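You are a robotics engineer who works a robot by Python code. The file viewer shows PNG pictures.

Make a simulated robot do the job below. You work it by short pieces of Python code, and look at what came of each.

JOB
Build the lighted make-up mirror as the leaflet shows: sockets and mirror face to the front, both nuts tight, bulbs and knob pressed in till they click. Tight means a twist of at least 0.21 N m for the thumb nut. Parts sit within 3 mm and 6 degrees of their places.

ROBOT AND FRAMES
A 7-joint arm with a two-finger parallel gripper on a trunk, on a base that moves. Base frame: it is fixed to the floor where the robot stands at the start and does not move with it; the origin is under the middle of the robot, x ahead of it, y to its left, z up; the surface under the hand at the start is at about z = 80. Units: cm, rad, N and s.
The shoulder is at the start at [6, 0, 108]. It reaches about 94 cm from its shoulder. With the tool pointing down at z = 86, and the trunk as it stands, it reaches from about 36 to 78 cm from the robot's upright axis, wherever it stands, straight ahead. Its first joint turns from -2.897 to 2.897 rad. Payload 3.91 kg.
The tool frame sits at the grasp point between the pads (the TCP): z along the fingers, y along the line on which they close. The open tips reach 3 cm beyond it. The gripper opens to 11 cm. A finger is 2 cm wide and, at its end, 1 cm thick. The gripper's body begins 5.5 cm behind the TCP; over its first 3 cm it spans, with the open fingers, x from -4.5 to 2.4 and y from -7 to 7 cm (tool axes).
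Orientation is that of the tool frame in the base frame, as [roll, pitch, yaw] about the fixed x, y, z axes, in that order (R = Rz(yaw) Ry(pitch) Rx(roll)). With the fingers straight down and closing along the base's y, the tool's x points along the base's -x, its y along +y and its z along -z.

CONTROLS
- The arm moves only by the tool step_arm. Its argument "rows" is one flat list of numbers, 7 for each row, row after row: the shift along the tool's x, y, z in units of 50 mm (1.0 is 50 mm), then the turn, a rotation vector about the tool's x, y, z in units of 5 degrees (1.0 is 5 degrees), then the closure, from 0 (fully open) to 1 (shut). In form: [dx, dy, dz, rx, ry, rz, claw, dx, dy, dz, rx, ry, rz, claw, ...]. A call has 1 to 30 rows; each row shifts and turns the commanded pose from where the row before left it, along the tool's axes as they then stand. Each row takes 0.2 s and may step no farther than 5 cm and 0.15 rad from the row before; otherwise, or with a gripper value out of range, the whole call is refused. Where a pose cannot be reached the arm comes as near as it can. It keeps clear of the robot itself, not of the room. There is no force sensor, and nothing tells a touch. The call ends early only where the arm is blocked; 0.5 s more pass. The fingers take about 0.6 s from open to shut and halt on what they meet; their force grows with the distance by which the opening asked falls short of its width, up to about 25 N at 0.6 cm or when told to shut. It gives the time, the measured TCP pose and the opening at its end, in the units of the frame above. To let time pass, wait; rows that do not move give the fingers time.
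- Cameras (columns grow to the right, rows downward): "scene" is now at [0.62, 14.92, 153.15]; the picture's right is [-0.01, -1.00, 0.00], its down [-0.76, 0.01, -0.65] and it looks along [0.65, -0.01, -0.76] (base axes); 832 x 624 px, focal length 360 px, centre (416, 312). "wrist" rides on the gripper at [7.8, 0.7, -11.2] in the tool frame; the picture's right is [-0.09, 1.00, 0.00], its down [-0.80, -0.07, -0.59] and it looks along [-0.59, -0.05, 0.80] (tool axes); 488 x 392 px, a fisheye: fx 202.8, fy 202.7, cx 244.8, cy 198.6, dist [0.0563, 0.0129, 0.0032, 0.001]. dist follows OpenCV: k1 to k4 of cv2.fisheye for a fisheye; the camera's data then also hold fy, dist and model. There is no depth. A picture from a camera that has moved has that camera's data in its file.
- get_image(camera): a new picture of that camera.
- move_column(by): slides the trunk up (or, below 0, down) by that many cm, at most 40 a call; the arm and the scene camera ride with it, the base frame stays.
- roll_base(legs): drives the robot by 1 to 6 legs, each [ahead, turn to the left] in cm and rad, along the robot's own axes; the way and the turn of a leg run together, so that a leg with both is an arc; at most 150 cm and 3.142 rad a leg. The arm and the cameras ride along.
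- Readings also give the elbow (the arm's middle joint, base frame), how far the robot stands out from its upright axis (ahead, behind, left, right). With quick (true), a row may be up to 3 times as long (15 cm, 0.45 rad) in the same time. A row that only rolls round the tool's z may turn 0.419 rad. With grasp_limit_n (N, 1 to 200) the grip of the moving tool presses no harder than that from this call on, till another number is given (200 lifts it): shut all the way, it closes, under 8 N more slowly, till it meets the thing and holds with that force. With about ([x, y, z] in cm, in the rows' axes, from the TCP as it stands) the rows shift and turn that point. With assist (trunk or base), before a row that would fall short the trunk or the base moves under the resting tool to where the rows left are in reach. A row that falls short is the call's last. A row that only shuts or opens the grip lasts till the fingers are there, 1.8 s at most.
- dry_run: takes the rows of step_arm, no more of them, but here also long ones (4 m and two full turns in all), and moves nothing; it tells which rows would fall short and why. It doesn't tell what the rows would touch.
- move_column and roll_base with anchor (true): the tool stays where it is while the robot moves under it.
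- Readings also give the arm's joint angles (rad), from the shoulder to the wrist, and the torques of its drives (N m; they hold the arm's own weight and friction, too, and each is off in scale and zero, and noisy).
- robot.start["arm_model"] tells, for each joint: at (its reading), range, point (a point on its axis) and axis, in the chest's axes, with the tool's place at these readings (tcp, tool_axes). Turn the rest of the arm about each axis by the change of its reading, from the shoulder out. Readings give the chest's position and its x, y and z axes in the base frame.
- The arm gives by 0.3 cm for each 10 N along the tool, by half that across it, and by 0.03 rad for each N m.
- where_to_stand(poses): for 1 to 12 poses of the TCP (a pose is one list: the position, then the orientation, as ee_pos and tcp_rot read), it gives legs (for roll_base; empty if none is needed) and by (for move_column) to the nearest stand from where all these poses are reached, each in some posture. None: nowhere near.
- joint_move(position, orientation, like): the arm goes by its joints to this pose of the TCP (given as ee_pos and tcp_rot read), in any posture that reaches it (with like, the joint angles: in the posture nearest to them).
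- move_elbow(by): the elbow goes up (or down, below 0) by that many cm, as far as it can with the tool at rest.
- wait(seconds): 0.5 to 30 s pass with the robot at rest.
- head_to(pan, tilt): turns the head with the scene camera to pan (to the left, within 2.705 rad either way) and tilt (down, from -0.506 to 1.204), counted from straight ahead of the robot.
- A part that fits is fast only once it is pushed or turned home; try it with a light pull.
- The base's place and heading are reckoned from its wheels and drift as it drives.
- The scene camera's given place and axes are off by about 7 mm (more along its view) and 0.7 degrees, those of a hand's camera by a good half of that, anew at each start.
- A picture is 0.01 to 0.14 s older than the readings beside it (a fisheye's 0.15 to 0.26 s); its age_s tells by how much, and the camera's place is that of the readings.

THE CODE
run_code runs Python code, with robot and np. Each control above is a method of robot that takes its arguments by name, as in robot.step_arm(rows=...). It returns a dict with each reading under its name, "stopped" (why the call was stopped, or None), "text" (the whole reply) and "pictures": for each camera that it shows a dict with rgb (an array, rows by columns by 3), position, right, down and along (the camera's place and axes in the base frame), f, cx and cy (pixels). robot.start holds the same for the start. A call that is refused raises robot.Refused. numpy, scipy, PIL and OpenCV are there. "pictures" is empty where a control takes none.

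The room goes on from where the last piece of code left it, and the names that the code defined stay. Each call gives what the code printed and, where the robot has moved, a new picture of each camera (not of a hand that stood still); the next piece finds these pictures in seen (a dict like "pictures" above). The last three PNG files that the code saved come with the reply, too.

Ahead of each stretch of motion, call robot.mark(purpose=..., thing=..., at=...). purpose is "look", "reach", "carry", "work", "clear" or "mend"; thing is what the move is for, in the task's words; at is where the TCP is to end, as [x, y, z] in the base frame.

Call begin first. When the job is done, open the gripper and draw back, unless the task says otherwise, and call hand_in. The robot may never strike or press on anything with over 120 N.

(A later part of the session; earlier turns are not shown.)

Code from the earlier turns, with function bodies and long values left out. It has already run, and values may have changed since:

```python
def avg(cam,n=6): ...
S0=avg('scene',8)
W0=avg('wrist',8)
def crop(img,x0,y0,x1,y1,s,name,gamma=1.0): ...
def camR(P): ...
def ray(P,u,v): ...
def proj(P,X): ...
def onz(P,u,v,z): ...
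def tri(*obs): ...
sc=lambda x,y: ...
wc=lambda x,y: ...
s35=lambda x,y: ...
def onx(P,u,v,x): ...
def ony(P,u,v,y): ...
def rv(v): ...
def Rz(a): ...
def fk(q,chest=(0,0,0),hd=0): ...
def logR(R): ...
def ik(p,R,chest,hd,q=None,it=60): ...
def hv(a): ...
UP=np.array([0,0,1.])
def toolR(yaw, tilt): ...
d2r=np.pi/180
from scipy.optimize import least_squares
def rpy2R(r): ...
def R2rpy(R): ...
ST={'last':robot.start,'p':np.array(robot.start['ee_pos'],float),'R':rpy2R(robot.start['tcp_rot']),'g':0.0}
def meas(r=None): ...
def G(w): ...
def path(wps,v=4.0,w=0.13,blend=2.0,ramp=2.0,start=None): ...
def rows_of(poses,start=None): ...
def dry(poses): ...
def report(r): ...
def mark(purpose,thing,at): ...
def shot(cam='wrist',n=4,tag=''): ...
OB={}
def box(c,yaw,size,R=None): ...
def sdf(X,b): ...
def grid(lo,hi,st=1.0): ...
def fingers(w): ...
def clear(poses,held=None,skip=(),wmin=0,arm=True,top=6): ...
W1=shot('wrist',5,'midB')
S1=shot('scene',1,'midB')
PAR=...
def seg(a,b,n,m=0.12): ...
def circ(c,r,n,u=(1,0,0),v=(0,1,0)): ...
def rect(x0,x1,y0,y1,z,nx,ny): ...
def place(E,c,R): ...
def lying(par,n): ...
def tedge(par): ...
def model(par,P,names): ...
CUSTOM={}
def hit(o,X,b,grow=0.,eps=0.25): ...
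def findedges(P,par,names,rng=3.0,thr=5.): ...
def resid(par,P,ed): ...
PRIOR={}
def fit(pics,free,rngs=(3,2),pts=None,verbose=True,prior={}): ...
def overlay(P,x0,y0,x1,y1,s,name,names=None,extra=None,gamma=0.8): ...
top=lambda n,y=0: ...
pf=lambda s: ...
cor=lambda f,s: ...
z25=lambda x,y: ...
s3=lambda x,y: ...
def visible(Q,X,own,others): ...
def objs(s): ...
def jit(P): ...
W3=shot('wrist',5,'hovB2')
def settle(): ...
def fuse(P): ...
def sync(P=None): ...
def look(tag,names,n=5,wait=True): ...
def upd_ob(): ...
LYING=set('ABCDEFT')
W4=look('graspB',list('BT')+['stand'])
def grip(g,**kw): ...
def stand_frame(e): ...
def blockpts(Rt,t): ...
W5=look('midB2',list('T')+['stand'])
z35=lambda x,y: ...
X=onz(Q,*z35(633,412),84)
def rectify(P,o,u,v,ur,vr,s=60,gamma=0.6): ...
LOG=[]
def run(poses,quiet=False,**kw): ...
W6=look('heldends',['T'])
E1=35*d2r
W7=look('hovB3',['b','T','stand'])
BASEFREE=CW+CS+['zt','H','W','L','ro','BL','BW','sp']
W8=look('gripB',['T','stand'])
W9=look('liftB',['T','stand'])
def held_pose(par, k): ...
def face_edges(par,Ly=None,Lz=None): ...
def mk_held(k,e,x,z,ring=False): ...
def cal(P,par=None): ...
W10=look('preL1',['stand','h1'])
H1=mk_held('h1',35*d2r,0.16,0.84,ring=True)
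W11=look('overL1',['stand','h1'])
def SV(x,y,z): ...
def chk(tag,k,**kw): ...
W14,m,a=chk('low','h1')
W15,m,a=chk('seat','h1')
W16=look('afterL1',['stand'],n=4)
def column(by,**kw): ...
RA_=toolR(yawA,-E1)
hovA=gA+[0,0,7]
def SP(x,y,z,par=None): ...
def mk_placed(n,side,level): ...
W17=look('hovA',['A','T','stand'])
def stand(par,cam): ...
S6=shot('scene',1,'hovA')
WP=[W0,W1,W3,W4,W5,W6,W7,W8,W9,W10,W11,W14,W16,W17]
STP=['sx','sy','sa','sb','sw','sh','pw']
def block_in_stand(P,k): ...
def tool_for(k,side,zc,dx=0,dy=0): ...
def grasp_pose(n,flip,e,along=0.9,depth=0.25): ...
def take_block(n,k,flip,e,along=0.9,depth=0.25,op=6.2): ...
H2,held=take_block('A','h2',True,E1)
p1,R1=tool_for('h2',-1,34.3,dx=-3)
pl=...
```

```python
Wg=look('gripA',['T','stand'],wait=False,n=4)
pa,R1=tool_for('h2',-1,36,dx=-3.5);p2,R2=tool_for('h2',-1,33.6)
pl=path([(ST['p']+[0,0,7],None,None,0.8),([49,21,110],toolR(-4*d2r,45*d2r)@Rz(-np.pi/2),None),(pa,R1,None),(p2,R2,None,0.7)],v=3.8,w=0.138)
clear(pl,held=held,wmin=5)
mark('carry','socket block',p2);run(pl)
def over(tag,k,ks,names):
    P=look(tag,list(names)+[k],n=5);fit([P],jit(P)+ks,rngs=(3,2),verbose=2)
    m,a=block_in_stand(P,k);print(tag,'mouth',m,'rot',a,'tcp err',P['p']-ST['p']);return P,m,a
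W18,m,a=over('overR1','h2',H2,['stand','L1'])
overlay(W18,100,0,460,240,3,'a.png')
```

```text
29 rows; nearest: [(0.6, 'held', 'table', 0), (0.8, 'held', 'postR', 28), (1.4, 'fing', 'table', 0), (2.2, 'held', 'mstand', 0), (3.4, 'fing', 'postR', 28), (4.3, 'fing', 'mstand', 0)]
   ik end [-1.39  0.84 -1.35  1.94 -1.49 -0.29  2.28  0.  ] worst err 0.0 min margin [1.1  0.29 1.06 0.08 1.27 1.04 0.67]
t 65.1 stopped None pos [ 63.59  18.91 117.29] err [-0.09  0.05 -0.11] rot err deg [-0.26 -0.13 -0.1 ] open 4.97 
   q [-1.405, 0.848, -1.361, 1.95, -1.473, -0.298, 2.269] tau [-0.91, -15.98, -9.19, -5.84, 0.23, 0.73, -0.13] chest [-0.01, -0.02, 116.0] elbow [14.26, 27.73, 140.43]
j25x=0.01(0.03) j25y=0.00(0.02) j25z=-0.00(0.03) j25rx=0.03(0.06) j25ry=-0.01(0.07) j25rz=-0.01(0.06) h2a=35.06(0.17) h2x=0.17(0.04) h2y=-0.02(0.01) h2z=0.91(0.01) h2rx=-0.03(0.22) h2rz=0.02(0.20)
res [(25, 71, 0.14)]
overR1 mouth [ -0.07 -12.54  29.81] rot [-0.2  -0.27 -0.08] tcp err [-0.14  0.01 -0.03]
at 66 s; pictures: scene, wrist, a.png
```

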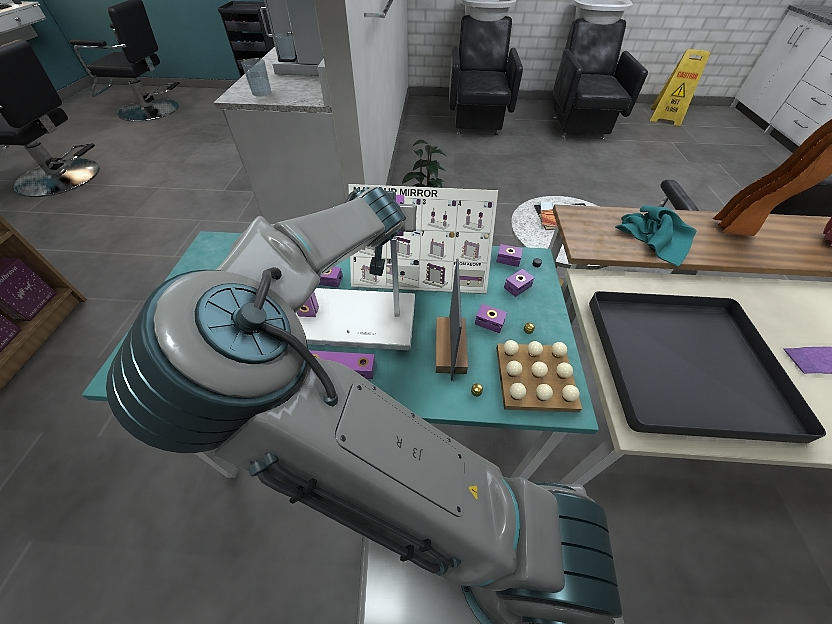

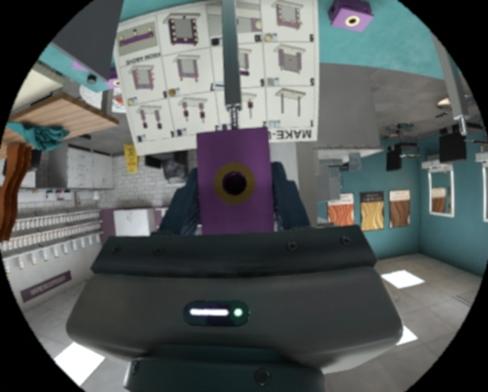

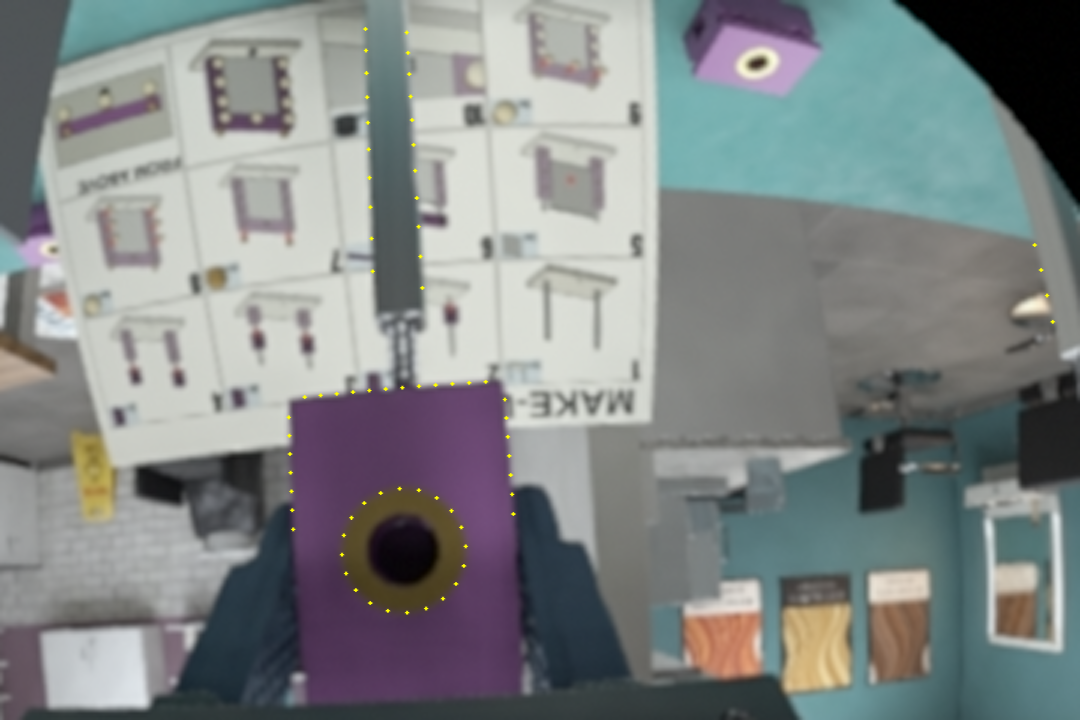

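```python
def lower_block(k,side,level,m,name,back=(-9,0,6),gain=0.7,names=()):
    zb=7.5*(level-1);mark('work','socket block',tool_for(k,side,zb+3.75)[0])
    c=SV(-m[0],side*PAR['sp']/2-m[1],0)*gain
    run(path([(ST['p']+c+[0,0,-0.6],None,None),(ST['p']+c+[0,0,27.2-m[2]],None,None),(ST['p']+c+[0,0,25.6-m[2]],None,None,0.6)],v=1.0),quiet=True)
    P=look('in'+name,['stand',k]+list(names),n=4);x0={j:PAR[j] for j in(k+'z',k+'y')};fit([P],jit(P)+[k+'z',k+'y'],rngs=(2,2),verbose=False)
    m2,a=block_in_stand(P,k);er=P['p']-ST['p'];print('in: mouth',m2,'rot',a,'err',er,'slip',[round(PAR[j]-x0[j],2) for j in x0])
    assert m2[2]<26.0 and abs(PAR[k+'z']-x0[k+'z'])<0.1 and np.abs(a).max()<1.0
    zc=m2[2]-er[2];p=ST['p'].copy()
    pl=path([(p+[0,0,-3],None,None,0.7),(p+[0,0,zb+1.2-zc],None,None),(p+[0,0,zb-0.02-zc],None,None,0.35)],v=1.8);clear(pl,wmin=5)
    r=run(pl)
    mark('clear','socket block',ST['p']+SV(*back));grip(G(7.0),quiet=True)
    mk_placed(name,side,level)
lower_block('h2',-1,1,m,'R1')
pl=path([(ST['p']+SV(-4.5,0,2.5),None,None),(ST['p']+SV(-9,0,7),None,None)],v=3);clear(pl);run(pl)
W19=look('afterR1',['stand','L1','R1'],n=4);W19['tops']=['L1','R1']
fit([W19],['sx','sy','sa']+objs(['R1'])+jit(W19),rngs=(3,2),verbose=2)
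overlay(W19,60,0,460,240,3,'a.png')
crop(S6['rgb'],430,230,600,420,6,'b.png',0.8)
```

```text
in: mouth [ -0.02 -12.5   25.55] rot [-0.15 -0.3  -0.02] err [-0.16  0.01 -0.1 ] slip [0.0, -0.0]
19 rows; nearest: [(1.8, 'fing', 'postR', 0), (2.1, 'cam', 'bar', 18), (2.1, 'fing', 'base', 18), (3.6, 'body', 'postR', 6), (5.0, 'fing', 'table', 18), (5.3, 'cam', 'table', 18)]
   ik end [-1.34  1.65 -1.18  1.9  -0.43 -0.54  1.96  0.  ] worst err 0.0 min margin [1.49 0.41 1.23 0.56 1.68 1.46 0.93]
t 72.2 stopped None pos [63.6  18.66 87.72] err [-0.13 -0.19  0.2 ] rot err deg [-0.18 -0.31 -0.07] open 4.97 
   q [-1.344, 1.642, -1.189, 1.911, -0.429, -0.548, 1.953] tau [0.54, -18.64, -10.27, 0.36, 0.44, 0.43, -0.12] chest [0.1, -0.05, 115.6] elbow [17.64, 35.84, 111.96]
6 rows; nearest: [(1.0, 'fing', 'R1', 1), (2.4, 'fing', 'base', 0), (2.5, 'cam', 'bar', 0), (2.8, 'fing', 'postR', 0), (4.3, 'body', 'postR', 0), (4.4, 'body', 'R1', 0)]
   ik end [-1.57  1.48 -1.23  2.22 -0.5  -0.58  1.93  0.  ] worst err 0.0 min margin [1.29 0.43 1.33 0.35 2.37 1.43 1.05]
t 74.4 stopped None pos [54.84 19.48 94.57] err [ 0.08 -0.09  0.05] rot err deg [-0.18 -0.31 -0.07] open 6.96 
   q [-1.571, 1.489, -1.229, 2.218, -0.482, -0.585, 1.929] tau [0.03, -16.27, -9.51, 0.15, 0.53, 0.38, 0.05] chest [0.01, 0.04, 115.96] elbow [9.73, 38.02, 117.77]
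sx=67.06(0.05) sy=31.21(0.05) sa=-4.21(0.20) R1x=0.02(0.05) R1y=-0.01(0.04) R1a=0.41(0.82) j27x=0.00(0.03) j27y=0.00(0.03) j27z=0.01(0.02) j27rx=-0.01(0.05) j27ry=0.02(0.05) j27rz=0.00(0.07)
res [(27, 174, 0.2)]
at 75 s; pictures: scene, wrist, a.png, b.png
```

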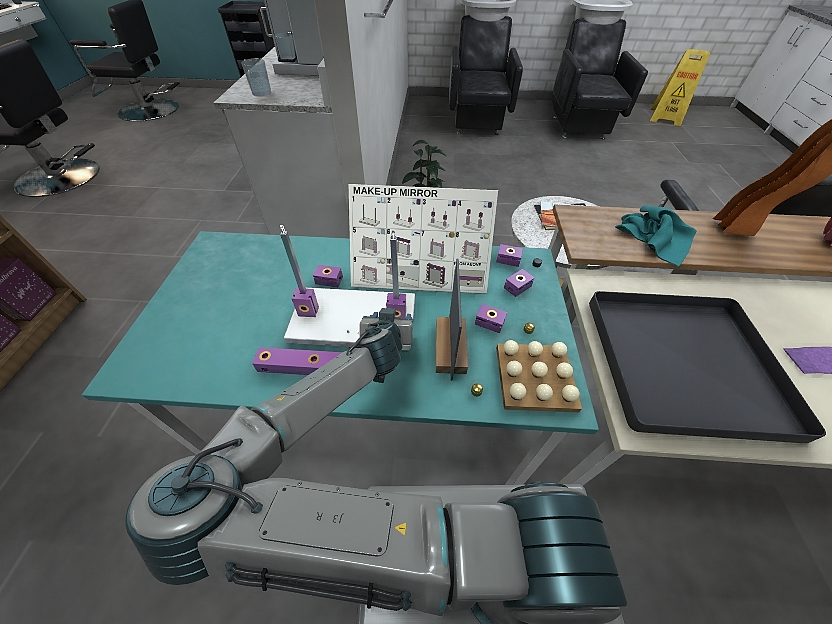

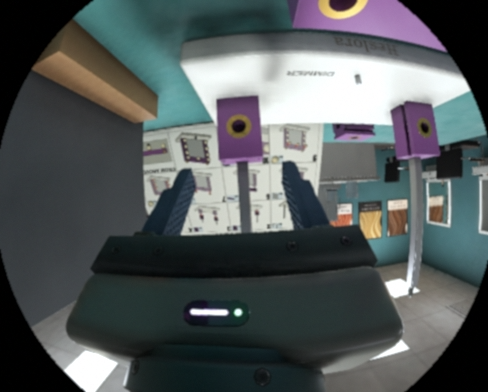

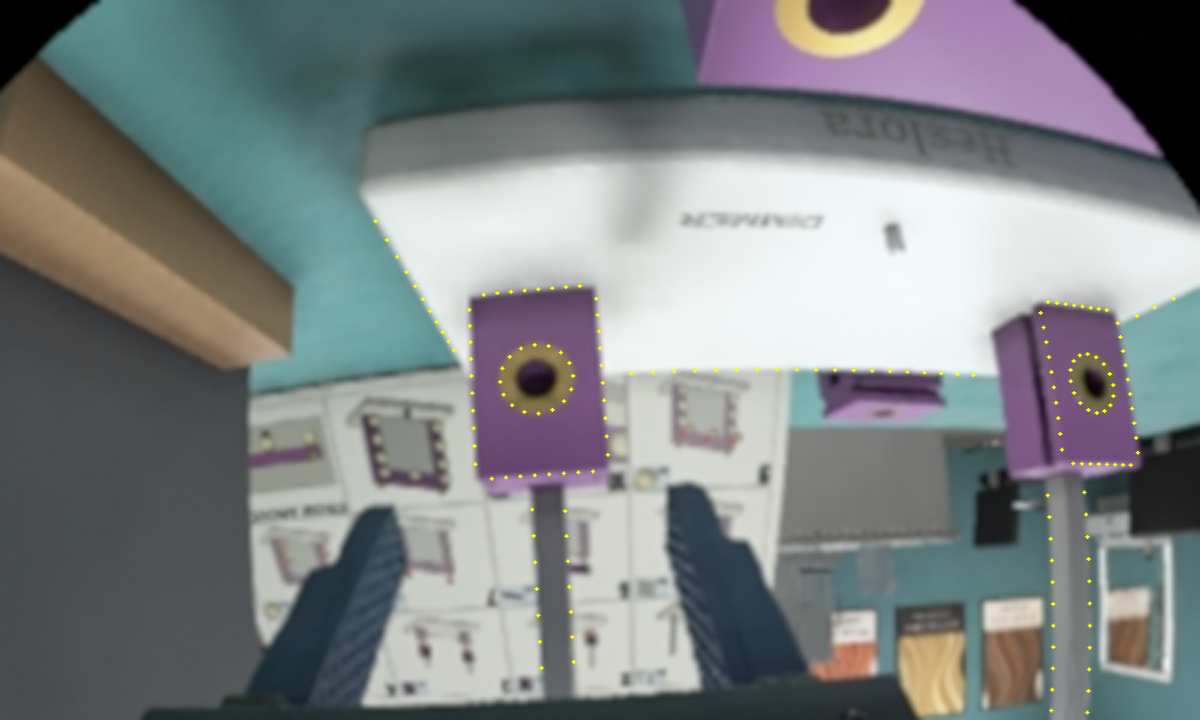

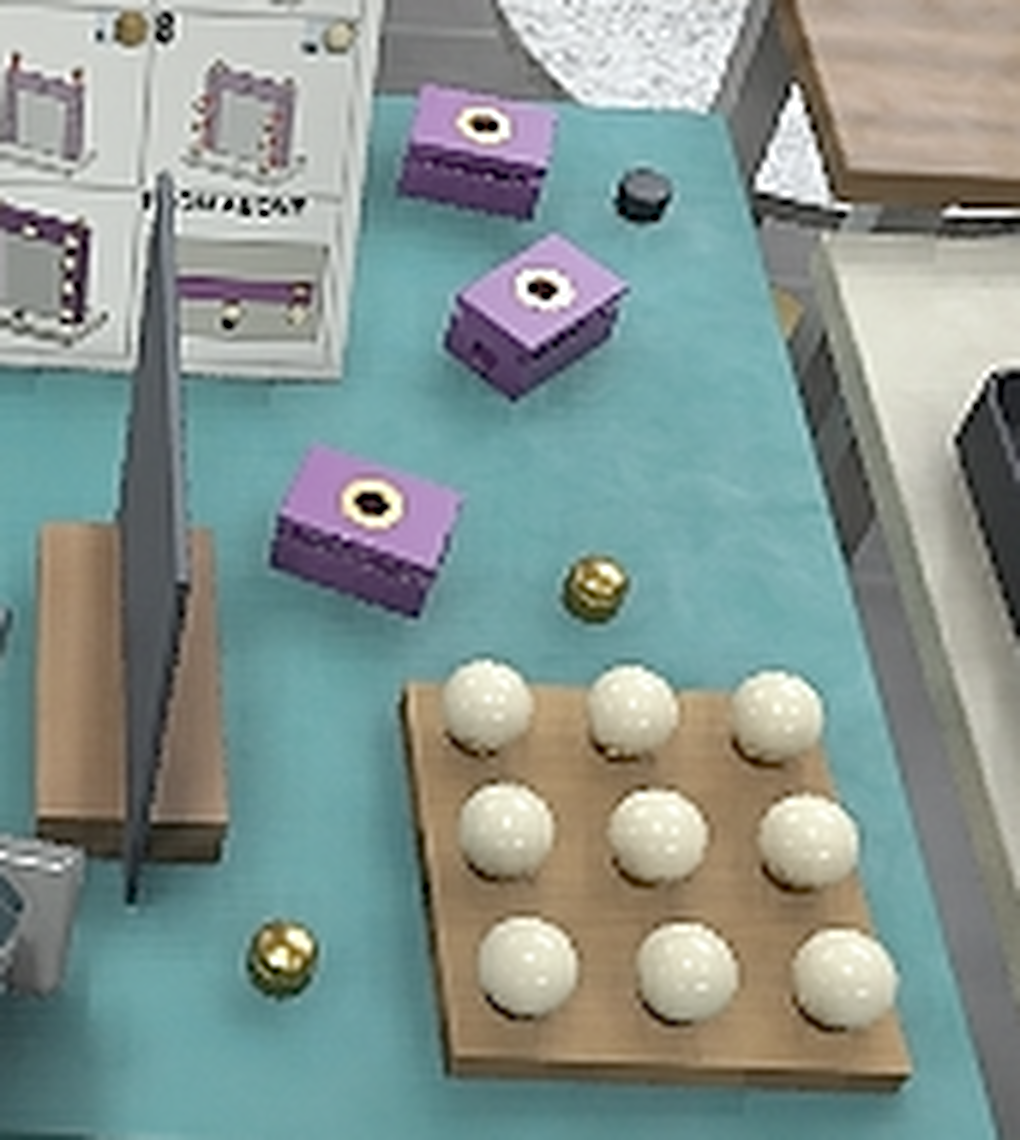

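```python
fit([W18,W19,W17,W16,S6],['sx','sy','sa']+sum([jit(P) for P in (W18,W19,W17,W16)],[]),rngs=(2,))
s6=lambda x,y:(430+(x+.5)/6-.5,230+(y+.5)/6-.5)
Q0_,Q6,QW0,Q17,Q19,QS1=cal(S0),cal(S6),cal(W0),cal(W17),cal(W19),cal(S1)
BS6=[(527,966),(687,972),(845,978),(506,830),(657,835),(808,841),(487,706),(632,711),(777,717)]
BW0=[(338,180),(224,189),(120,200),(350,287),(244,293),(145,301),(362,384),(262,387),None]
for i,(a,b) in enumerate(zip(BS6,BW0)):
    X=tri((Q6,*s6(*a)),(QW0,*wc(*b)))[0] if b else onz(Q6,*s6(*a),X[2]);PAR['u%dx'%i],PAR['u%dy'%i]=X[:2];PAR['uz']=X[2];print(X,end=' ')
PAR['ur']=1.9
def sphere_edges(c,r,cam,n=20):
    d=c-cam;D=np.linalg.norm(d);d=d/D;u=np.cross(d,[0.1,0.2,1]);u/=np.linalg.norm(u);v=np.cross(d,u)
    return circ(c-d*r*r/D,r*np.sqrt(1-(r/D)**2),n,u,v)
def mk_bulb(i):
    def f(par,P):
        c=np.array([par['u%dx'%i],par['u%dy'%i],par['uz']]);X,T=sphere_edges(c,par['ur'],np.array(P['position']))
        return X,T,[(c,np.eye(3),np.ones(3)*par['ur']*0.55)]
    CUSTOM['u%d'%i]=f
for i in range(9): mk_bulb(i)
U=['u%d'%i for i in range(9)]
def only(P,names): Q=dict(P);Q['names']=list(names);return Q
fit([only(P,U) for P in (S0,S6,W0,W17)],[u+k for u in U for k in 'xy']+['uz','ur'],rngs=(3,2))
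print('mirror near top',tri((Q0_,*s35(858,425)),(QW0,*wc(702,433)),(Q6,*s6(184,582))))
print('mirror near bottom',tri((Q0_,*s35(821,641)),(QW0,*wc(622,228)),(Q6,*s6(131,903)),(Q17,301,140)))
print('mirror far top',onz(Q6,*s6(165,173),102.6))
print('mstand',[onz(Q6,*s6(*p),82.9) for p in [(38,818),(226,821),(212,528),(43,524)]],onz(Q6,*s6(220,860),80))
print('nut1',tri((Q6,*s6(284,957)),(QW0,*wc(513,187)),(Q17,354.5,150.5)),'nut2',tri((Q6,*s6(596,588)),(QW0,*wc(288,478))),'knob',onz(Q6,*s6(643,194),81))
print('tray',[onz(Q6,*s6(*p),81.5) for p in [(452,1058),(910,1070),(406,684)]],onz(Q6,*s6(906,1090),80))
Q10,Q18=cal(W10),cal(W18)
print('leaflet TL',tri((Q0_,344.5,156),(Q6,348.5,183.5),(Q18,100+652/3,422/3)),'TR',tri((Q0_,504,162),(Q6,498.5,190.5),(Q18,100+113/3,468/3)))
print('leaflet BL',onz(Q0_,347,268,80),onz(Q10,60+455/3.5,58/3.5,80),'BR',onz(Q6,*s6(340,378),80),'rear foot',onz(Q10,60+520/3.5,228/3.5,80))
print('table corners',[onz(Q6,*p,80) for p in [(597,427),(83,394),(200,232),s6(722,113)]])
print('legs',onz(Q6,236,478,0),onz(QW0,208,83,0),onz(QW0,186,78,0),onz(cal(W6),125,106,0))
```

```text
sx=67.05(0.02) sy=31.17(0.01) sa=-4.39(0.09)
res [(25, 70, 0.13), (27, 174, 0.21), (22, 179, 0.21), (21, 139, 0.17), (23, 525, 0.12)]
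[ 41.53 -10.55  83.94] [ 41.24 -16.89  83.85] [ 40.95 -23.14  83.77] [ 47.6  -10.84  84.18] [ 47.27 -17.01  84.23] [ 47.21 -23.43  83.75] [ 54.02 -11.29  83.86] [ 53.52 -17.43  84.11] [ 53.17 -23.68  84.11] u0x=41.39(0.02) u0y=-10.49(0.03) u1x=41.07(0.03) u1y=-16.68(0.03) u2x=40.76(0.04) u2y=-22.87(0.04) u3x=47.58(0.03) u3y=-10.82(0.03) u4x=47.26(0.03) u4y=-17.01(0.03) u5x=46.96(0.04) u5y=-23.20(0.04) u6x=53.78(0.04) u6y=-11.15(0.03) u7x=53.49(0.04) u7y=-17.33(0.04) u8x=53.14(0.05) u8y=-23.53(0.05) uz=84.33(0.03) ur=1.84(0.01)
res [(0, 144, 0.13), (23, 180, 0.14), (1, 160, 0.2), (22, 80, 0.4)]
mirror near top (array([ 46.  ,   4.56, 103.05]), [0.05, 0.01, 0.06])
mirror near bottom (array([46.52,  4.54, 80.48]), [0.09, 0.21, 0.15, 0.05])
mirror far top [ 67.39   3.35 102.6 ]
mstand [array([49.09,  8.38, 82.9 ]), array([48.88,  0.46, 82.9 ]), array([64.79, -0.54, 82.9 ]), array([65.07,  7.38, 82.9 ])] [48.71  0.4  80.  ]
nut1 (array([43.57, -1.51, 81.07]), [0.1, 0.11, 0.03]) nut2 (array([ 63.29, -18.96,  80.12]), [0.04, 0.04]) knob [ 89.95 -27.12  81.  ]
tray [array([38.78, -7.64, 81.5 ]), array([ 38.12, -25.75,  81.5 ]), array([56.82, -8.66, 81.5 ])] [ 37.97 -26.08  80.  ]
leaflet TL (array([ 94.42,  32.21, 106.6 ]), [0.11, 0.1, 0.21]) TR (array([ 91.63,  -9.89, 106.47]), [0.05, 0.23, 0.21])
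leaflet BL [79.71 33.48 80.  ] [80.29 33.43 80.  ] BR [77.08 -8.72 80.  ] rear foot [99.35 32.01 80.  ]
table corners [array([ 34.04, -28.74,  80.  ]), array([43.49, 95.23, 80.  ]), array([107.26,  90.32,  80.  ]), array([ 97.98, -33.83,  80.  ])]
legs [45.8  88.35  0.  ] [ 38.37 -23.39   0.  ] [ 33.5  -35.96   0.  ] [ 38.52 -24.02   0.  ]
at 75 s; pictures: none, as the robot has not moved
```

```python
OB['tray']=box([47.5,-17.2,80.75],-3*d2r,[18.3,18.3,1.5])
for i in range(9): OB['u%d'%i]=box([PAR['u%dx'%i],PAR['u%dy'%i],83.9],-3*d2r,[3.5,3.5,4.6])
OB['mirror']=box([56.85,3.95,91.75],-3.2*d2r,[21.5,0.6,22.6]);OB['mstand']=box([56.95,3.95,81.45],-3.4*d2r,[16,8,3])
OB['leaflet']=box([85.8,11.75,93.3],0,[0.6,42.4,30.4],Rz(-4*d2r)@rv([0,28.6*d2r,0]));OB['leafback']=box([95.4,11.1,93.3],0,[0.6,42.4,27],Rz(-4*d2r)@rv([0,-10.5*d2r,0]))
OB['nut1']=box([43.5,-1.5,81.2],0,[2.6,2.6,2.4]);OB['nut2']=box([62.6,-18.6,81.2],0,[2.6,2.6,2.4]);OB['knob']=box([90,-27.1,81],0,[3,3,2]);upd_ob()
for e in (35,30,25):
    g,R,yaw=grasp_pose('C',False,e*d2r);clear([(g,R,G(6.2))],skip=('C',))
EC=30*d2r;g,RC,yaw=grasp_pose('C',False,EC)
pl=path([([54,16,109],toolR(-15*d2r,40*d2r),None),([58,-3,111],toolR(-65*d2r,0),None),(g+[0,0,13],RC,G(6.4)),(g+[0,0,7],RC,G(6.4))],v=4.2,w=0.138)
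clear(pl+[(g,RC,G(6.2))],top=9);dry(pl)
```

```text
1 rows; nearest: [(0.2, 'body', 'u6', 0), (0.6, 'fing', 'table', 0), (2.4, 'body', 'u7', 0), (3.4, 'fing', 'u6', 0), (3.5, 'body', 'nut2', 0), (3.6, 'fing', 'tray', 0)]
   ik end [ 1.01  1.6   1.19  1.46 -1.02  0.77  2.16  0.  ] worst err 0.0 min margin [1.85 0.46 1.37 1.1  1.84 1.24 0.84]
1 rows; nearest: [(0.3, 'body', 'u6', 0), (0.5, 'fing', 'table', 0), (3.2, 'body', 'u7', 0), (3.6, 'fing', 'tray', 0), (3.6, 'fing', 'u6', 0), (4.1, 'body', 'nut2', 0)]
   ik end [ 0.97  1.54  1.14  1.47 -1.04  0.77  2.22  0.  ] worst err 0.0 min margin [1.89 0.52 1.43 1.1  1.82 1.24 0.78]
1 rows; nearest: [(0.5, 'fing', 'table', 0), (0.7, 'body', 'u6', 0), (3.6, 'fing', 'tray', 0), (3.8, 'fing', 'u6', 0), (3.9, 'body', 'u7', 0), (4.6, 'fing', 'mstand', 0)]
   ik end [ 0.89  1.44  1.02  1.47 -0.96  0.73  2.24  0.  ] worst err 0.0 min margin [1.97 0.62 1.54 1.1  1.9  1.28 0.76]
24 rows; nearest: [(0.3, 'body', 'u6', 23), (0.5, 'fing', 'table', 23), (0.6, 'fing', 'C', 23), (3.2, 'body', 'u7', 23), (3.3, 'fing', 'mirror', 7), (3.6, 'fing', 'tray', 23), (3.6, 'fing', 'u6', 23), (3.8, 'body', 'C', 23), (4.1, 'body', 'nut2', 23)]
   ik end [0.38 1.12 0.1  1.47 0.77 0.65 1.03 0.  ] worst err 0.0 min margin [1.3  0.63 1.32 0.33 1.54 1.05 0.84]
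every row is in reach
at 75 s; pictures: scene, wrist
```

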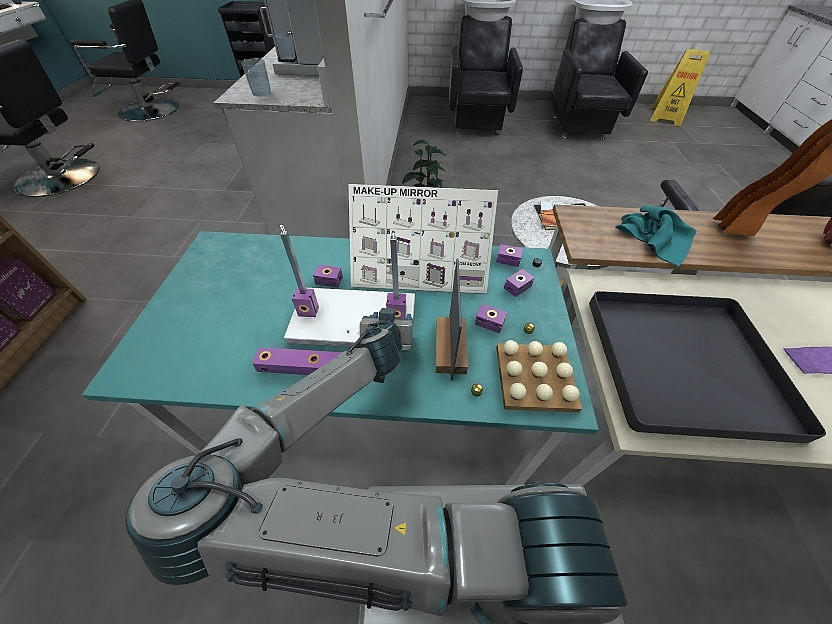

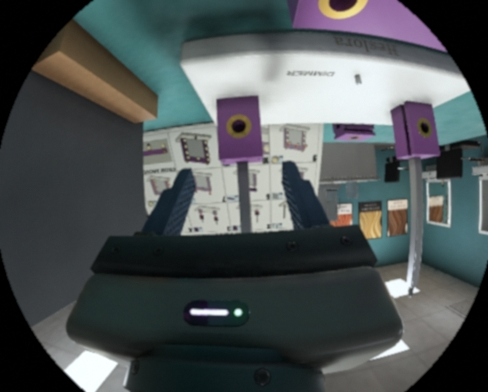

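```python
EC=20*d2r;g,RC,yaw=grasp_pose('C',False,EC,0.5)
pl=path([([54,17,110],toolR(-15*d2r,40*d2r),None),([58,-4,112],toolR(-70*d2r,0),None),(g+[0,0,14],RC,G(6.4)),(g+[0,0,7],RC,G(6.4))],v=4.2,w=0.138)
clear(pl+[(g,RC,G(6.2))],top=7)
mark('reach','socket block',g);run(pl)
W20=look('hovC',['C','E']+U[6:])
fit([W20],objs('CE')+jit(W20),rngs=(3,2),verbose=2)
overlay(W20,40,0,460,250,3,'a.png')
```

```text
24 rows; nearest: [(0.5, 'fing', 'table', 23), (0.6, 'fing', 'C', 23), (1.3, 'body', 'u6', 23), (3.9, 'fing', 'tray', 23), (4.1, 'body', 'C', 23), (4.2, 'fing', 'u6', 23), (4.3, 'fing', 'mirror', 8)]
   ik end [ 0.24  1.1  -0.03  1.46  0.67  0.63  1.21  0.  ] worst err 0.0 min margin [1.3  0.63 1.32 0.34 1.57 1.03 0.86]
t 80.4 stopped None pos [65.11 -8.41 90.61] err [-0.08  0.01 -0.03] rot err deg [0.06 0.13 0.08] open 6.46 
   q [0.143, 0.963, -0.176, 1.51, 0.752, 0.754, 1.197] tau [-0.28, -24.47, -1.42, -5.84, 0.35, 0.17, -0.1] chest [0.03, 0.02, 115.93] elbow [38.79, -5.55, 134.61]
Cx=65.31(0.04) Cy=-7.85(0.04) Ca=-26.19(0.45) Ex=79.52(0.05) Ey=-18.73(0.05) Ea=-142.73(0.62) j28x=0.00(0.03) j28y=-0.00(0.03) j28z=0.01(0.03) j28rx=-0.01(0.07) j28ry=-0.00(0.07) j28rz=0.00(0.07)
res [(28, 94, 0.15)]
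at 81 s; pictures: scene, wrist, a.png
```

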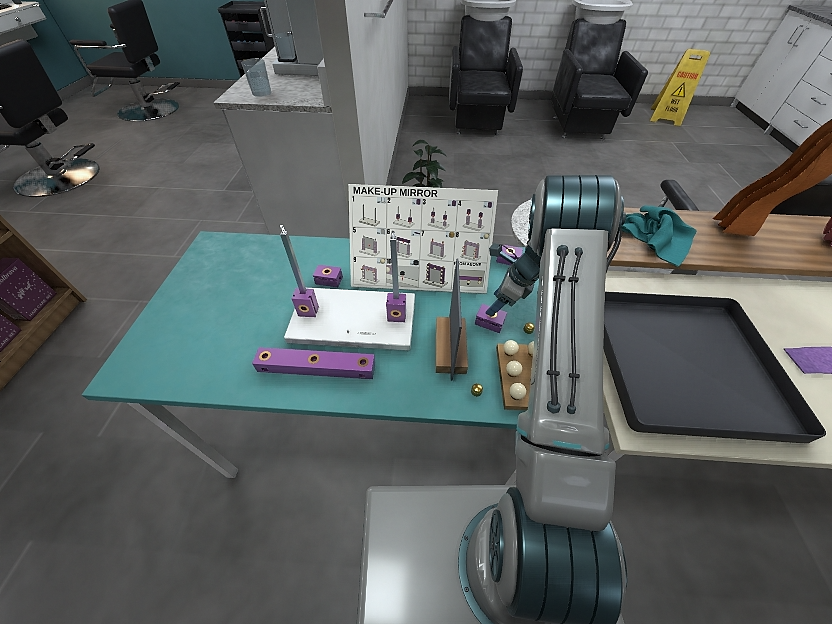

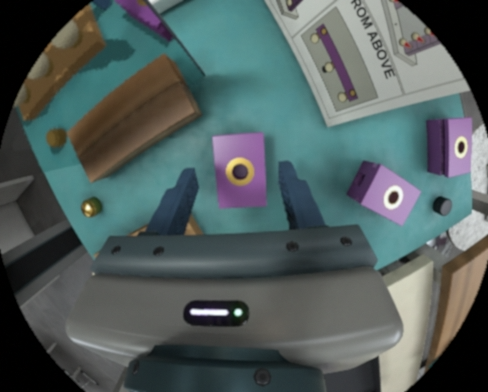

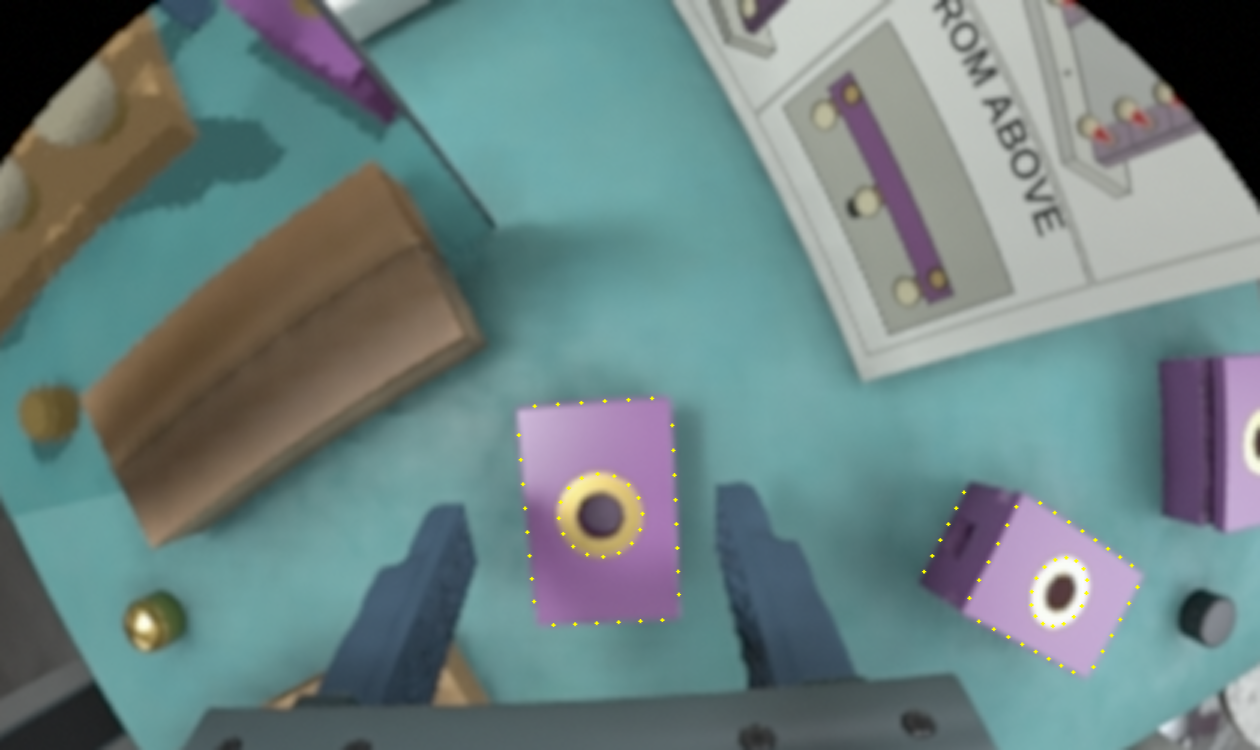

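```python
H3,held=take_block('C','h3',False,EC,0.5)
pa,R1=tool_for('h3',-1,36.5,dx=-3.5,dy=-1);p2,R2=tool_for('h3',-1,33.6)
pl=path([(ST['p']+[0,0,7],None,None,0.8),([62,-8,112],toolR(-75*d2r,10*d2r),None),([60,6,119],toolR(-25*d2r,48*d2r),None),(pa,R1,None),(p2,R2,None,0.7)],v=4,w=0.138)
clear(pl,held=held,wmin=5,top=8)
mark('carry','socket block',p2);run(pl)
W21,m,a=over('overR2','h3',H3,['stand'])
overlay(W21,100,0,460,240,2.5,'a.png')
```

```text
6 rows; nearest: [(0.5, 'fing', 'table', 5), (1.2, 'body', 'u6', 5), (3.9, 'fing', 'tray', 5), (4.2, 'fing', 'u6', 5), (4.3, 'fing', 'mstand', 5), (4.9, 'body', 'u7', 5)]
   ik end [ 0.17  1.1  -0.13  1.47  0.8   0.66  1.14  0.  ] worst err 0.0 min margin [2.69 0.96 2.39 1.06 2.06 1.27 1.81]
t 83.4 stopped None pos [65.   -8.4  83.82] err [-0.09 -0.1   0.18] rot err deg [0.21 0.05 0.18] open 4.97 
   q [0.171, 1.098, -0.129, 1.463, 0.796, 0.665, 1.141] tau [0.0, -24.61, -0.89, -5.0, 0.35, 0.13, -0.09] chest [0.02, 0.02, 115.93] elbow [40.69, -6.43, 129.88]
in hand 20.083814018606198 0.07439206883157112 0.632654297650562
24 rows; nearest: [(0.6, 'held', 'table', 0), (0.8, 'held', 'postR', 23), (1.4, 'fing', 'table', 0), (2.0, 'body', 'u6', 0), (2.7, 'held', 'mstand', 0), (3.7, 'fing', 'postR', 23), (4.4, 'held', 'tray', 0), (4.5, 'fing', 'mstand', 0)]
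   ik end [-1.48  1.23 -1.57  2.06 -0.76 -0.5   1.9   0.  ] worst err 0.0 min margin [1.3  0.83 0.96 0.43 1.7  1.05 0.99]
t 88.8 stopped None pos [ 63.39  18.85 117.17] err [-0.16 -0.01  0.02] rot err deg [ 0.09  0.01 -0.15] open 4.97 
   q [-1.487, 1.155, -1.518, 2.061, -0.677, -0.438, 1.77] tau [-0.4, -17.27, -10.54, -3.22, 0.47, 0.33, -0.07] chest [0.01, 0.04, 115.91] elbow [12.79, 34.36, 130.95]
j29x=0.00(0.03) j29y=0.02(0.02) j29z=-0.00(0.03) j29rx=0.02(0.07) j29ry=-0.00(0.07) j29rz=0.03(0.06) h3a=20.07(0.17) h3x=0.13(0.03) h3y=-0.02(0.01) h3z=0.50(0.01) h3rx=-0.01(0.22) h3rz=0.03(0.19)
res [(29, 57, 0.16)]
overR2 mouth [ -0.1  -12.64  30.11] rot [ 0.12 -0.01 -0.21] tcp err [-0.05 -0.14  0.12]
at 89 s; pictures: scene, wrist, a.png
```

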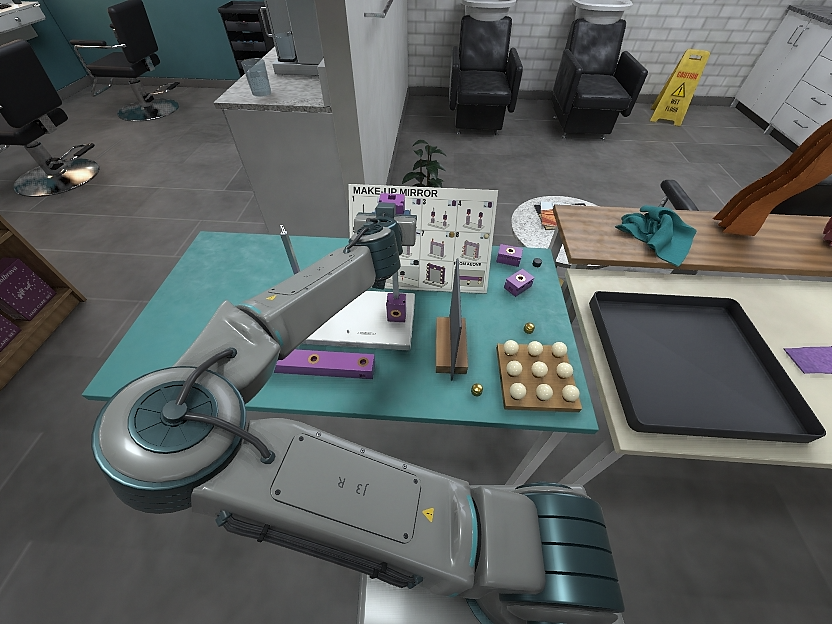

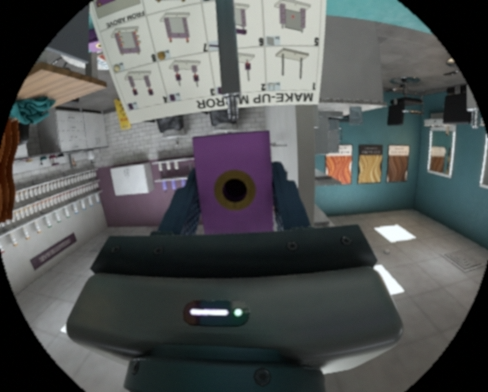

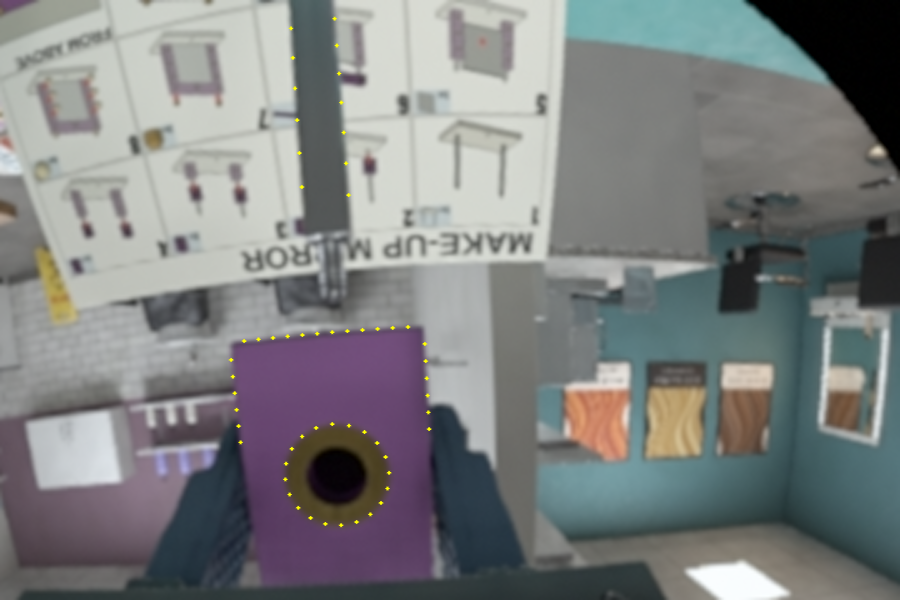

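```python
lower_block('h3',-1,2,m,'R2')
pl=path([(ST['p']+SV(-4.5,0,1.5),None,None),(ST['p']+SV(-9,0,6),None,None)],v=3);clear(pl);run(pl)
W22=look('afterR2',['stand','L1','R1','R2'],n=4);W22['tops']=['L1','R2']
fit([W22],['sx','sy','sa']+objs(['R2'])+jit(W22),rngs=(3,2),verbose=2)
Q1=cal(W1)
def sym(a,b):
    f=lambda x:np.r_[proj(Q1,[x[0],x[1],x[2]])[0]-z25(*a),proj(Q1,[x[0],-x[1],x[2]])[0]-z25(*b)]
    o=least_squares(f,[15,19,88]);return o.x,o.fun
print('chest top',sym((328,135),(195,558)),'bottom',sym((385,168),(250,527)))
print('base',sym((568,288),(470,455)))
print(robot.where_to_stand(poses=[[*map(float,p),*map(float,R2rpy(R))] for p,R in [grasp_pose('F',False,20*d2r)[:2],grasp_pose('E',True,20*d2r)[:2],grasp_pose('D',True,15*d2r)[:2]]])['text'])
```

```text
in: mouth [ -0.08 -12.49  25.61] rot [ 0.03 -0.    0.08] err [-0.09 -0.03  0.12] slip [-0.01, -0.0]
14 rows; nearest: [(1.8, 'fing', 'postR', 0), (2.2, 'fing', 'R1', 13), (4.7, 'cam', 'bar', 13), (5.4, 'body', 'postR', 5), (7.0, 'body', 'R1', 13), (7.8, 'cam', 'base', 13)]
   ik end [-1.45  1.74 -1.3   2.   -0.13 -0.53  1.84  0.  ] worst err 0.0 min margin [1.4  0.31 1.09 0.48 2.33 1.46 1.16]
t 94.8 stopped None pos [63.63 18.85 94.79] err [ 0.   -0.08  0.16] rot err deg [-0.03  0.02  0.03] open 4.97 
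   q [-1.454, 1.747, -1.3, 2.005, -0.133, -0.539, 1.843] tau [-0.56, -17.08, -10.45, 1.42, 0.4, 0.26, -0.03] chest [-0.0, 0.07, 116.26] elbow [14.03, 36.54, 108.58]
6 rows; nearest: [(0.9, 'fing', 'R2', 0), (2.7, 'fing', 'R1', 0), (2.8, 'fing', 'postR', 0), (5.0, 'body', 'R2', 0), (5.0, 'cam', 'bar', 0), (6.2, 'body', 'postR', 0)]
   ik end [-1.68  1.6  -1.32  2.29 -0.21 -0.56  1.83  0.  ] worst err 0.0 min margin [1.18 0.32 1.24 0.28 2.65 1.45 1.16]
t 96.9 stopped None pos [ 54.44  19.58 100.57] err [-0.21 -0.03 -0.06] rot err deg [-0.03  0.07  0.26] open 6.99 
   q [-1.688, 1.599, -1.319, 2.295, -0.204, -0.564, 1.817] tau [-0.6, -15.94, -10.11, 0.47, 0.52, 0.38, -0.02] chest [0.01, 0.07, 116.29] elbow [5.29, 38.02, 114.33]
sx=67.09(0.04) sy=31.16(0.04) sa=-4.23(0.14) R2x=0.03(0.05) R2y=-0.01(0.04) R2a=0.55(0.84) j31x=0.00(0.03) j31y=0.00(0.03) j31z=0.02(0.02) j31rx=-0.01(0.05) j31ry=-0.01(0.05) j31rz=0.00(0.07)
res [(31, 197, 0.24)]
chest top (array([ 9.27, 22.5 , 81.74]), array([ 0.81,  0.42, -1.21, -0.19])) bottom (array([ 9.68, 22.56, 71.76]), array([ 0.39,  0.21, -0.55, -0.14]))
base (array([23.45, 21.33, 12.83]), array([-0.83, -0.49,  0.94,  0.48]))
legs: [[0.0, 0.197], [38.24, 0.0], [0.0, -0.197]]
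by: -30.0
at 97 s; pictures: scene, wrist
```

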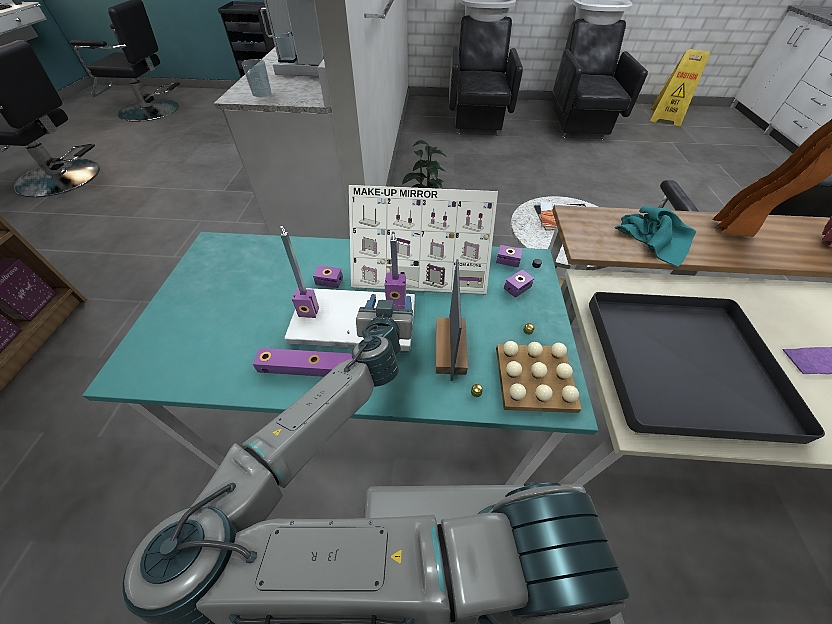

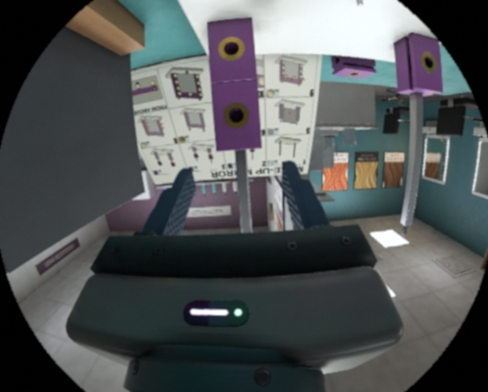

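```python
for z in (94,92,90,88,86):
    X=np.array([onz(Q1,*z25(*p),z)[:2] for p in [(103,266),(135,266),(170,295),(193,355),(190,420),(165,460),(135,470)]])
    o=least_squares(lambda c:np.linalg.norm(X-c[:2],axis=1)-c[2],[6,0,8]);a=onz(Q1,*z25(328,135),z);b=onz(Q1,*z25(195,558),z)
    print(z,o.x,a,b,onx(Q1,*z25(385,168),a[0]),onx(Q1,*z25(250,527),b[0]))
def posesF():
    d={'F20':grasp_pose('F',False,20*d2r,0.5)[:2],'F10':grasp_pose('F',False,10*d2r,0.5)[:2],'E+20':grasp_pose('E',False,20*d2r,0.5)[:2],'E-20':grasp_pose('E',True,20*d2r,0.5)[:2],'D20':grasp_pose('D',True,20*d2r,0.5)[:2],'D10':grasp_pose('D',True,10*d2r,0.5)[:2],
       'Lhi':tool_for('h3',1,36,dx=-3),'L2':tool_for('h3',1,11.25),'Lback':tool_for('h3',1,20,dx=-7)}
    return d
for st in [(20,9,116,0),(23,9,116,0),(23,9,108,0),(21,9,110,-0.2),(25,10,116,0),(26,10,116,0.1)]:
    print(st,{n:(round(float(ik(p,R,st[:3],st[3],it=150)[0][3]),2),round(float(ik(p,R,st[:3],st[3],it=150)[1]),3)) for n,(p,R) in posesF().items()})
print([np.degrees(grasp_pose(n,f,0)[2]) for n,f in(('F',False),('E',False),('E',True),('D',True))])
```

```text
94 [8.34 1.47 7.56] [18.42 21.71 94.  ] [18.88 -9.14 94.  ] [18.42 21.77 86.53] [18.88 -9.46 86.9 ]
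92 [6.06 0.11 8.12] [16.89 21.84 92.  ] [ 17.38 -11.28  92.  ] [16.89 21.91 83.98] [ 17.38 -11.63  84.38]
90 [ 3.78 -1.25  8.68] [15.36 21.97 90.  ] [ 15.88 -13.43  90.  ] [15.36 22.04 81.43] [ 15.88 -13.8   81.86]
88 [ 1.51 -2.62  9.24] [13.82 22.1  88.  ] [ 14.39 -15.57  88.  ] [13.82 22.18 78.88] [ 14.39 -15.97  79.34]
86 [-0.77 -3.98  9.8 ] [12.29 22.23 86.  ] [ 12.89 -17.71  86.  ] [12.29 22.32 76.33] [ 12.89 -18.13  76.81]
(20, 9, 116, 0) {'F20': (0.3, 0.017), 'F10': (0.37, 0.0), 'E+20': (1.65, 0.0), 'E-20': (0.95, 0.0), 'D20': (0.69, 0.0), 'D10': (0.92, 0.0), 'Lhi': (2.14, 0.0), 'L2': (2.07, 0.0), 'Lback': (2.21, 0.0)}
(23, 9, 116, 0) {'F20': (0.69, 0.0), 'F10': (0.77, 0.0), 'E+20': (1.75, 0.0), 'E-20': (1.12, 0.0), 'D20': (0.91, 0.0), 'D10': (1.09, 0.0), 'Lhi': (2.18, 0.0), 'L2': (2.11, 0.0), 'Lback': (2.24, 0.0)}
(23, 9, 108, 0) {'F20': (0.8, 0.0), 'F10': (0.86, 0.0), 'E+20': (1.81, 0.0), 'E-20': (1.19, 0.0), 'D20': (0.99, 0.0), 'D10': (1.16, 0.0), 'Lhi': (2.09, 0.0), 'L2': (2.17, 0.0), 'Lback': (2.25, 0.0)}
(21, 9, 110, -0.2) {'F20': (0.64, 0.0), 'F10': (0.71, 0.0), 'E+20': (1.74, 0.0), 'E-20': (1.1, 0.0), 'D20': (0.78, 0.0), 'D10': (0.99, 0.0), 'Lhi': (2.05, 0.0), 'L2': (2.1, 0.0), 'Lback': (2.2, 0.0)}
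(25, 10, 116, 0) {'F20': (0.81, 0.0), 'F10': (0.89, 0.0), 'E+20': (1.81, 0.0), 'E-20': (1.19, 0.0), 'D20': (1.07, 0.0), 'D10': (1.22, 0.0), 'Lhi': (2.23, 0.0), 'L2': (2.15, 0.022), 'Lback': (2.29, 0.0)}
(26, 10, 116, 0.1) {'F20': (0.86, 0.0), 'F10': (0.93, 0.0), 'E+20': (1.83, 0.0), 'E-20': (1.21, 0.0), 'D20': (1.14, 0.0), 'D10': (1.29, 0.0), 'Lhi': (2.26, 0.0), 'L2': (2.19, 0.0), 'Lback': (2.31, 0.0)}
[np.float64(-107.56977829953087), np.float64(-232.7318523034391), np.float64(-52.731852303439084), np.float64(79.36312737665455)]
at 97 s; pictures: none, as the robot has not moved
```

```python
PAR['sa']=-4.38*d2r;PAR['sx']=67.07;upd_ob()
FR={'R':np.eye(3),'t':np.zeros(3)}
def meas(r=None):
    r=r or ST['last']; return FR['R']@np.array(r['ee_pos'],float)+FR['t'],FR['R']@rpy2R(r['tcp_rot'])
_shot=shot
def xform(q,R,t):
    q['position']=R@np.array(q['position'],float)+t
    for k in('right','down','along'): q[k]=R@np.array(q[k],float)
def chest():
    r=ST['last'];return FR['R']@np.array(r['chest position'])+FR['t'],r['robot x, y, heading'][2]+np.arctan2(FR['R'][1,0],FR['R'][0,0])
def shot(cam='wrist',n=4,tag=''):
    q=_shot(cam,n,tag);xform(q,FR['R'],FR['t']);q['chest'],q['hd']=chest();return q
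def mark(purpose,thing,at): robot.mark(purpose=purpose,thing=thing,at=[round(float(x),1) for x in FR['R'].T@(np.array(at,float)-FR['t'])])
_clear=clear
def clear(poses,**kw):
    r=ST['last'];c,h=chest();ST['last']={**r,'chest position':c,'robot x, y, heading':[0,0,h]}
    try: _clear(poses,**kw)
    finally: ST['last']=r
def drive(legs,**kw):
    p0,R0=meas();dp=R0.T@(ST['p']-p0);c0,h0=chest()
    r=robot.roll_base(legs=legs,**kw);ST['last']=r;LOG.append(r);print(r['text']);r=settle();c1,h1=chest()
    if not kw.get('anchor'):
        D=Rz(h1-h0);ST['p']=D@(ST['p']-c0)+c1;ST['R']=D@ST['R']
    report(r)
PAR.update(fx=0.,fy=0.,fa=0.,fz=0.);PIV=np.array([60.,15,0])
_cal2=cal
def cal(P,par=None):
    par=par or PAR
    if P.get('float'):
        R=Rz(par['fa']);t=PIV-R@PIV+[par['fx'],par['fy'],par['fz']];P=dict(P);xform(P,R,t);P['p']=R@P['p']+t;P['R']=R@P['R']
    return _cal2(P,par)
def register(pics,rngs=(6,3,2),extra=()):
    for P in pics: P['float']=True
    fit(pics,['fx','fy','fa','fz']+list(extra)+sum([jit(P) for P in pics],[]),rngs=rngs,prior={'fz':(0,0.03)})
    R=Rz(PAR['fa']);t=PIV-R@PIV+[PAR['fx'],PAR['fy'],PAR['fz']]
    for P in pics: P['float']=False;xform(P,R,t);P['p']=R@P['p']+t;P['R']=R@P['R']
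    FR['R'],FR['t']=R@FR['R'],R@FR['t']+t;ST['p']=R@ST['p']+t;ST['R']=R@ST['R'];PAR.update(fx=0.,fy=0.,fa=0.,fz=0.)
gE,RE,yawE=grasp_pose('E',True,20*d2r,0.5)
park=np.array([48,-22,119.])
pl=path([([52,16,112],toolR(-15*d2r,45*d2r),None),(park,RE,G(6.4))],v=4.2,w=0.138);clear(pl)
mark('reach','socket block',gE);run(pl)
drive([[12.4,0.761],[12.4,-0.761]])
S7=shot('scene',1,'fwd');W23=look('fwd',['E','F']+U,wait=False,n=4)
```

```text
15 rows; nearest: [(6.8, 'fing', 'R2', 0), (6.8, 'fing', 'mirror', 5), (7.7, 'body', 'mirror', 1), (8.2, 'fing', 'postR', 0), (11.3, 'fing', 'R1', 0), (12.7, 'wrist', 'mirror', 0)]
   ik end [ 0.14  0.52 -0.58  1.52  0.35  1.54  0.14  0.  ] worst err 0.0 min margin [1.19 0.53 1.22 0.25 1.88 0.47 1.18]
t 101.2 stopped None pos [ 47.74 -22.06 118.97] err [-0.26 -0.06 -0.03] rot err deg [-0.04 -0.14  0.13] open 6.47 
   q [0.075, 0.531, -0.677, 1.522, 0.384, 1.557, 0.105] tau [0.34, -16.92, -3.23, -7.12, 0.13, 0.53, -0.06] chest [-0.09, -0.08, 115.98] elbow [27.42, -3.6, 147.33]
clock: 105.8
ee_pos: [69.73, -14.09, 119.01]
tcp_rot: [3.14, -0.349, 2.208]
opening: 6.47
joint angles: [0.058, 0.538, -0.705, 1.524, 0.396, 1.562, 0.093]
joint torques: [-0.38, -17.57, -3.69, -6.71, 0.07, 0.51, -0.02]
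elbow: [50.1, 4.56, 147.13]
trunk travel left (down, up): [-60.5, 0.5]
robot x, y, heading: [22.19, 8.75, -0.023]
stands out: [58.1, 25.0, 25.8, 34.0]
chest position: [22.3, 8.75, 115.94]
chest axes: [[0.9999, -0.0162, -0.0002], [0.0162, 0.9999, 0.0001], [0.0002, -0.0001, 1.0]]
head pan, tilt: [-0.01, 0.866]
t 106.3 stopped None pos [ 69.73 -14.04 119.03] err [-0.11  0.27  0.07] rot err deg [-0.07 -0.01  0.63] open 6.47 
   q [0.058, 0.538, -0.705, 1.524, 0.396, 1.562, 0.093] tau [-0.15, -17.47, -3.75, -7.01, 0.09, 0.47, -0.03] chest [22.29, 8.76, 115.94] elbow [50.13, 4.64, 146.89]
at 106 s; pictures: scene, wrist
```

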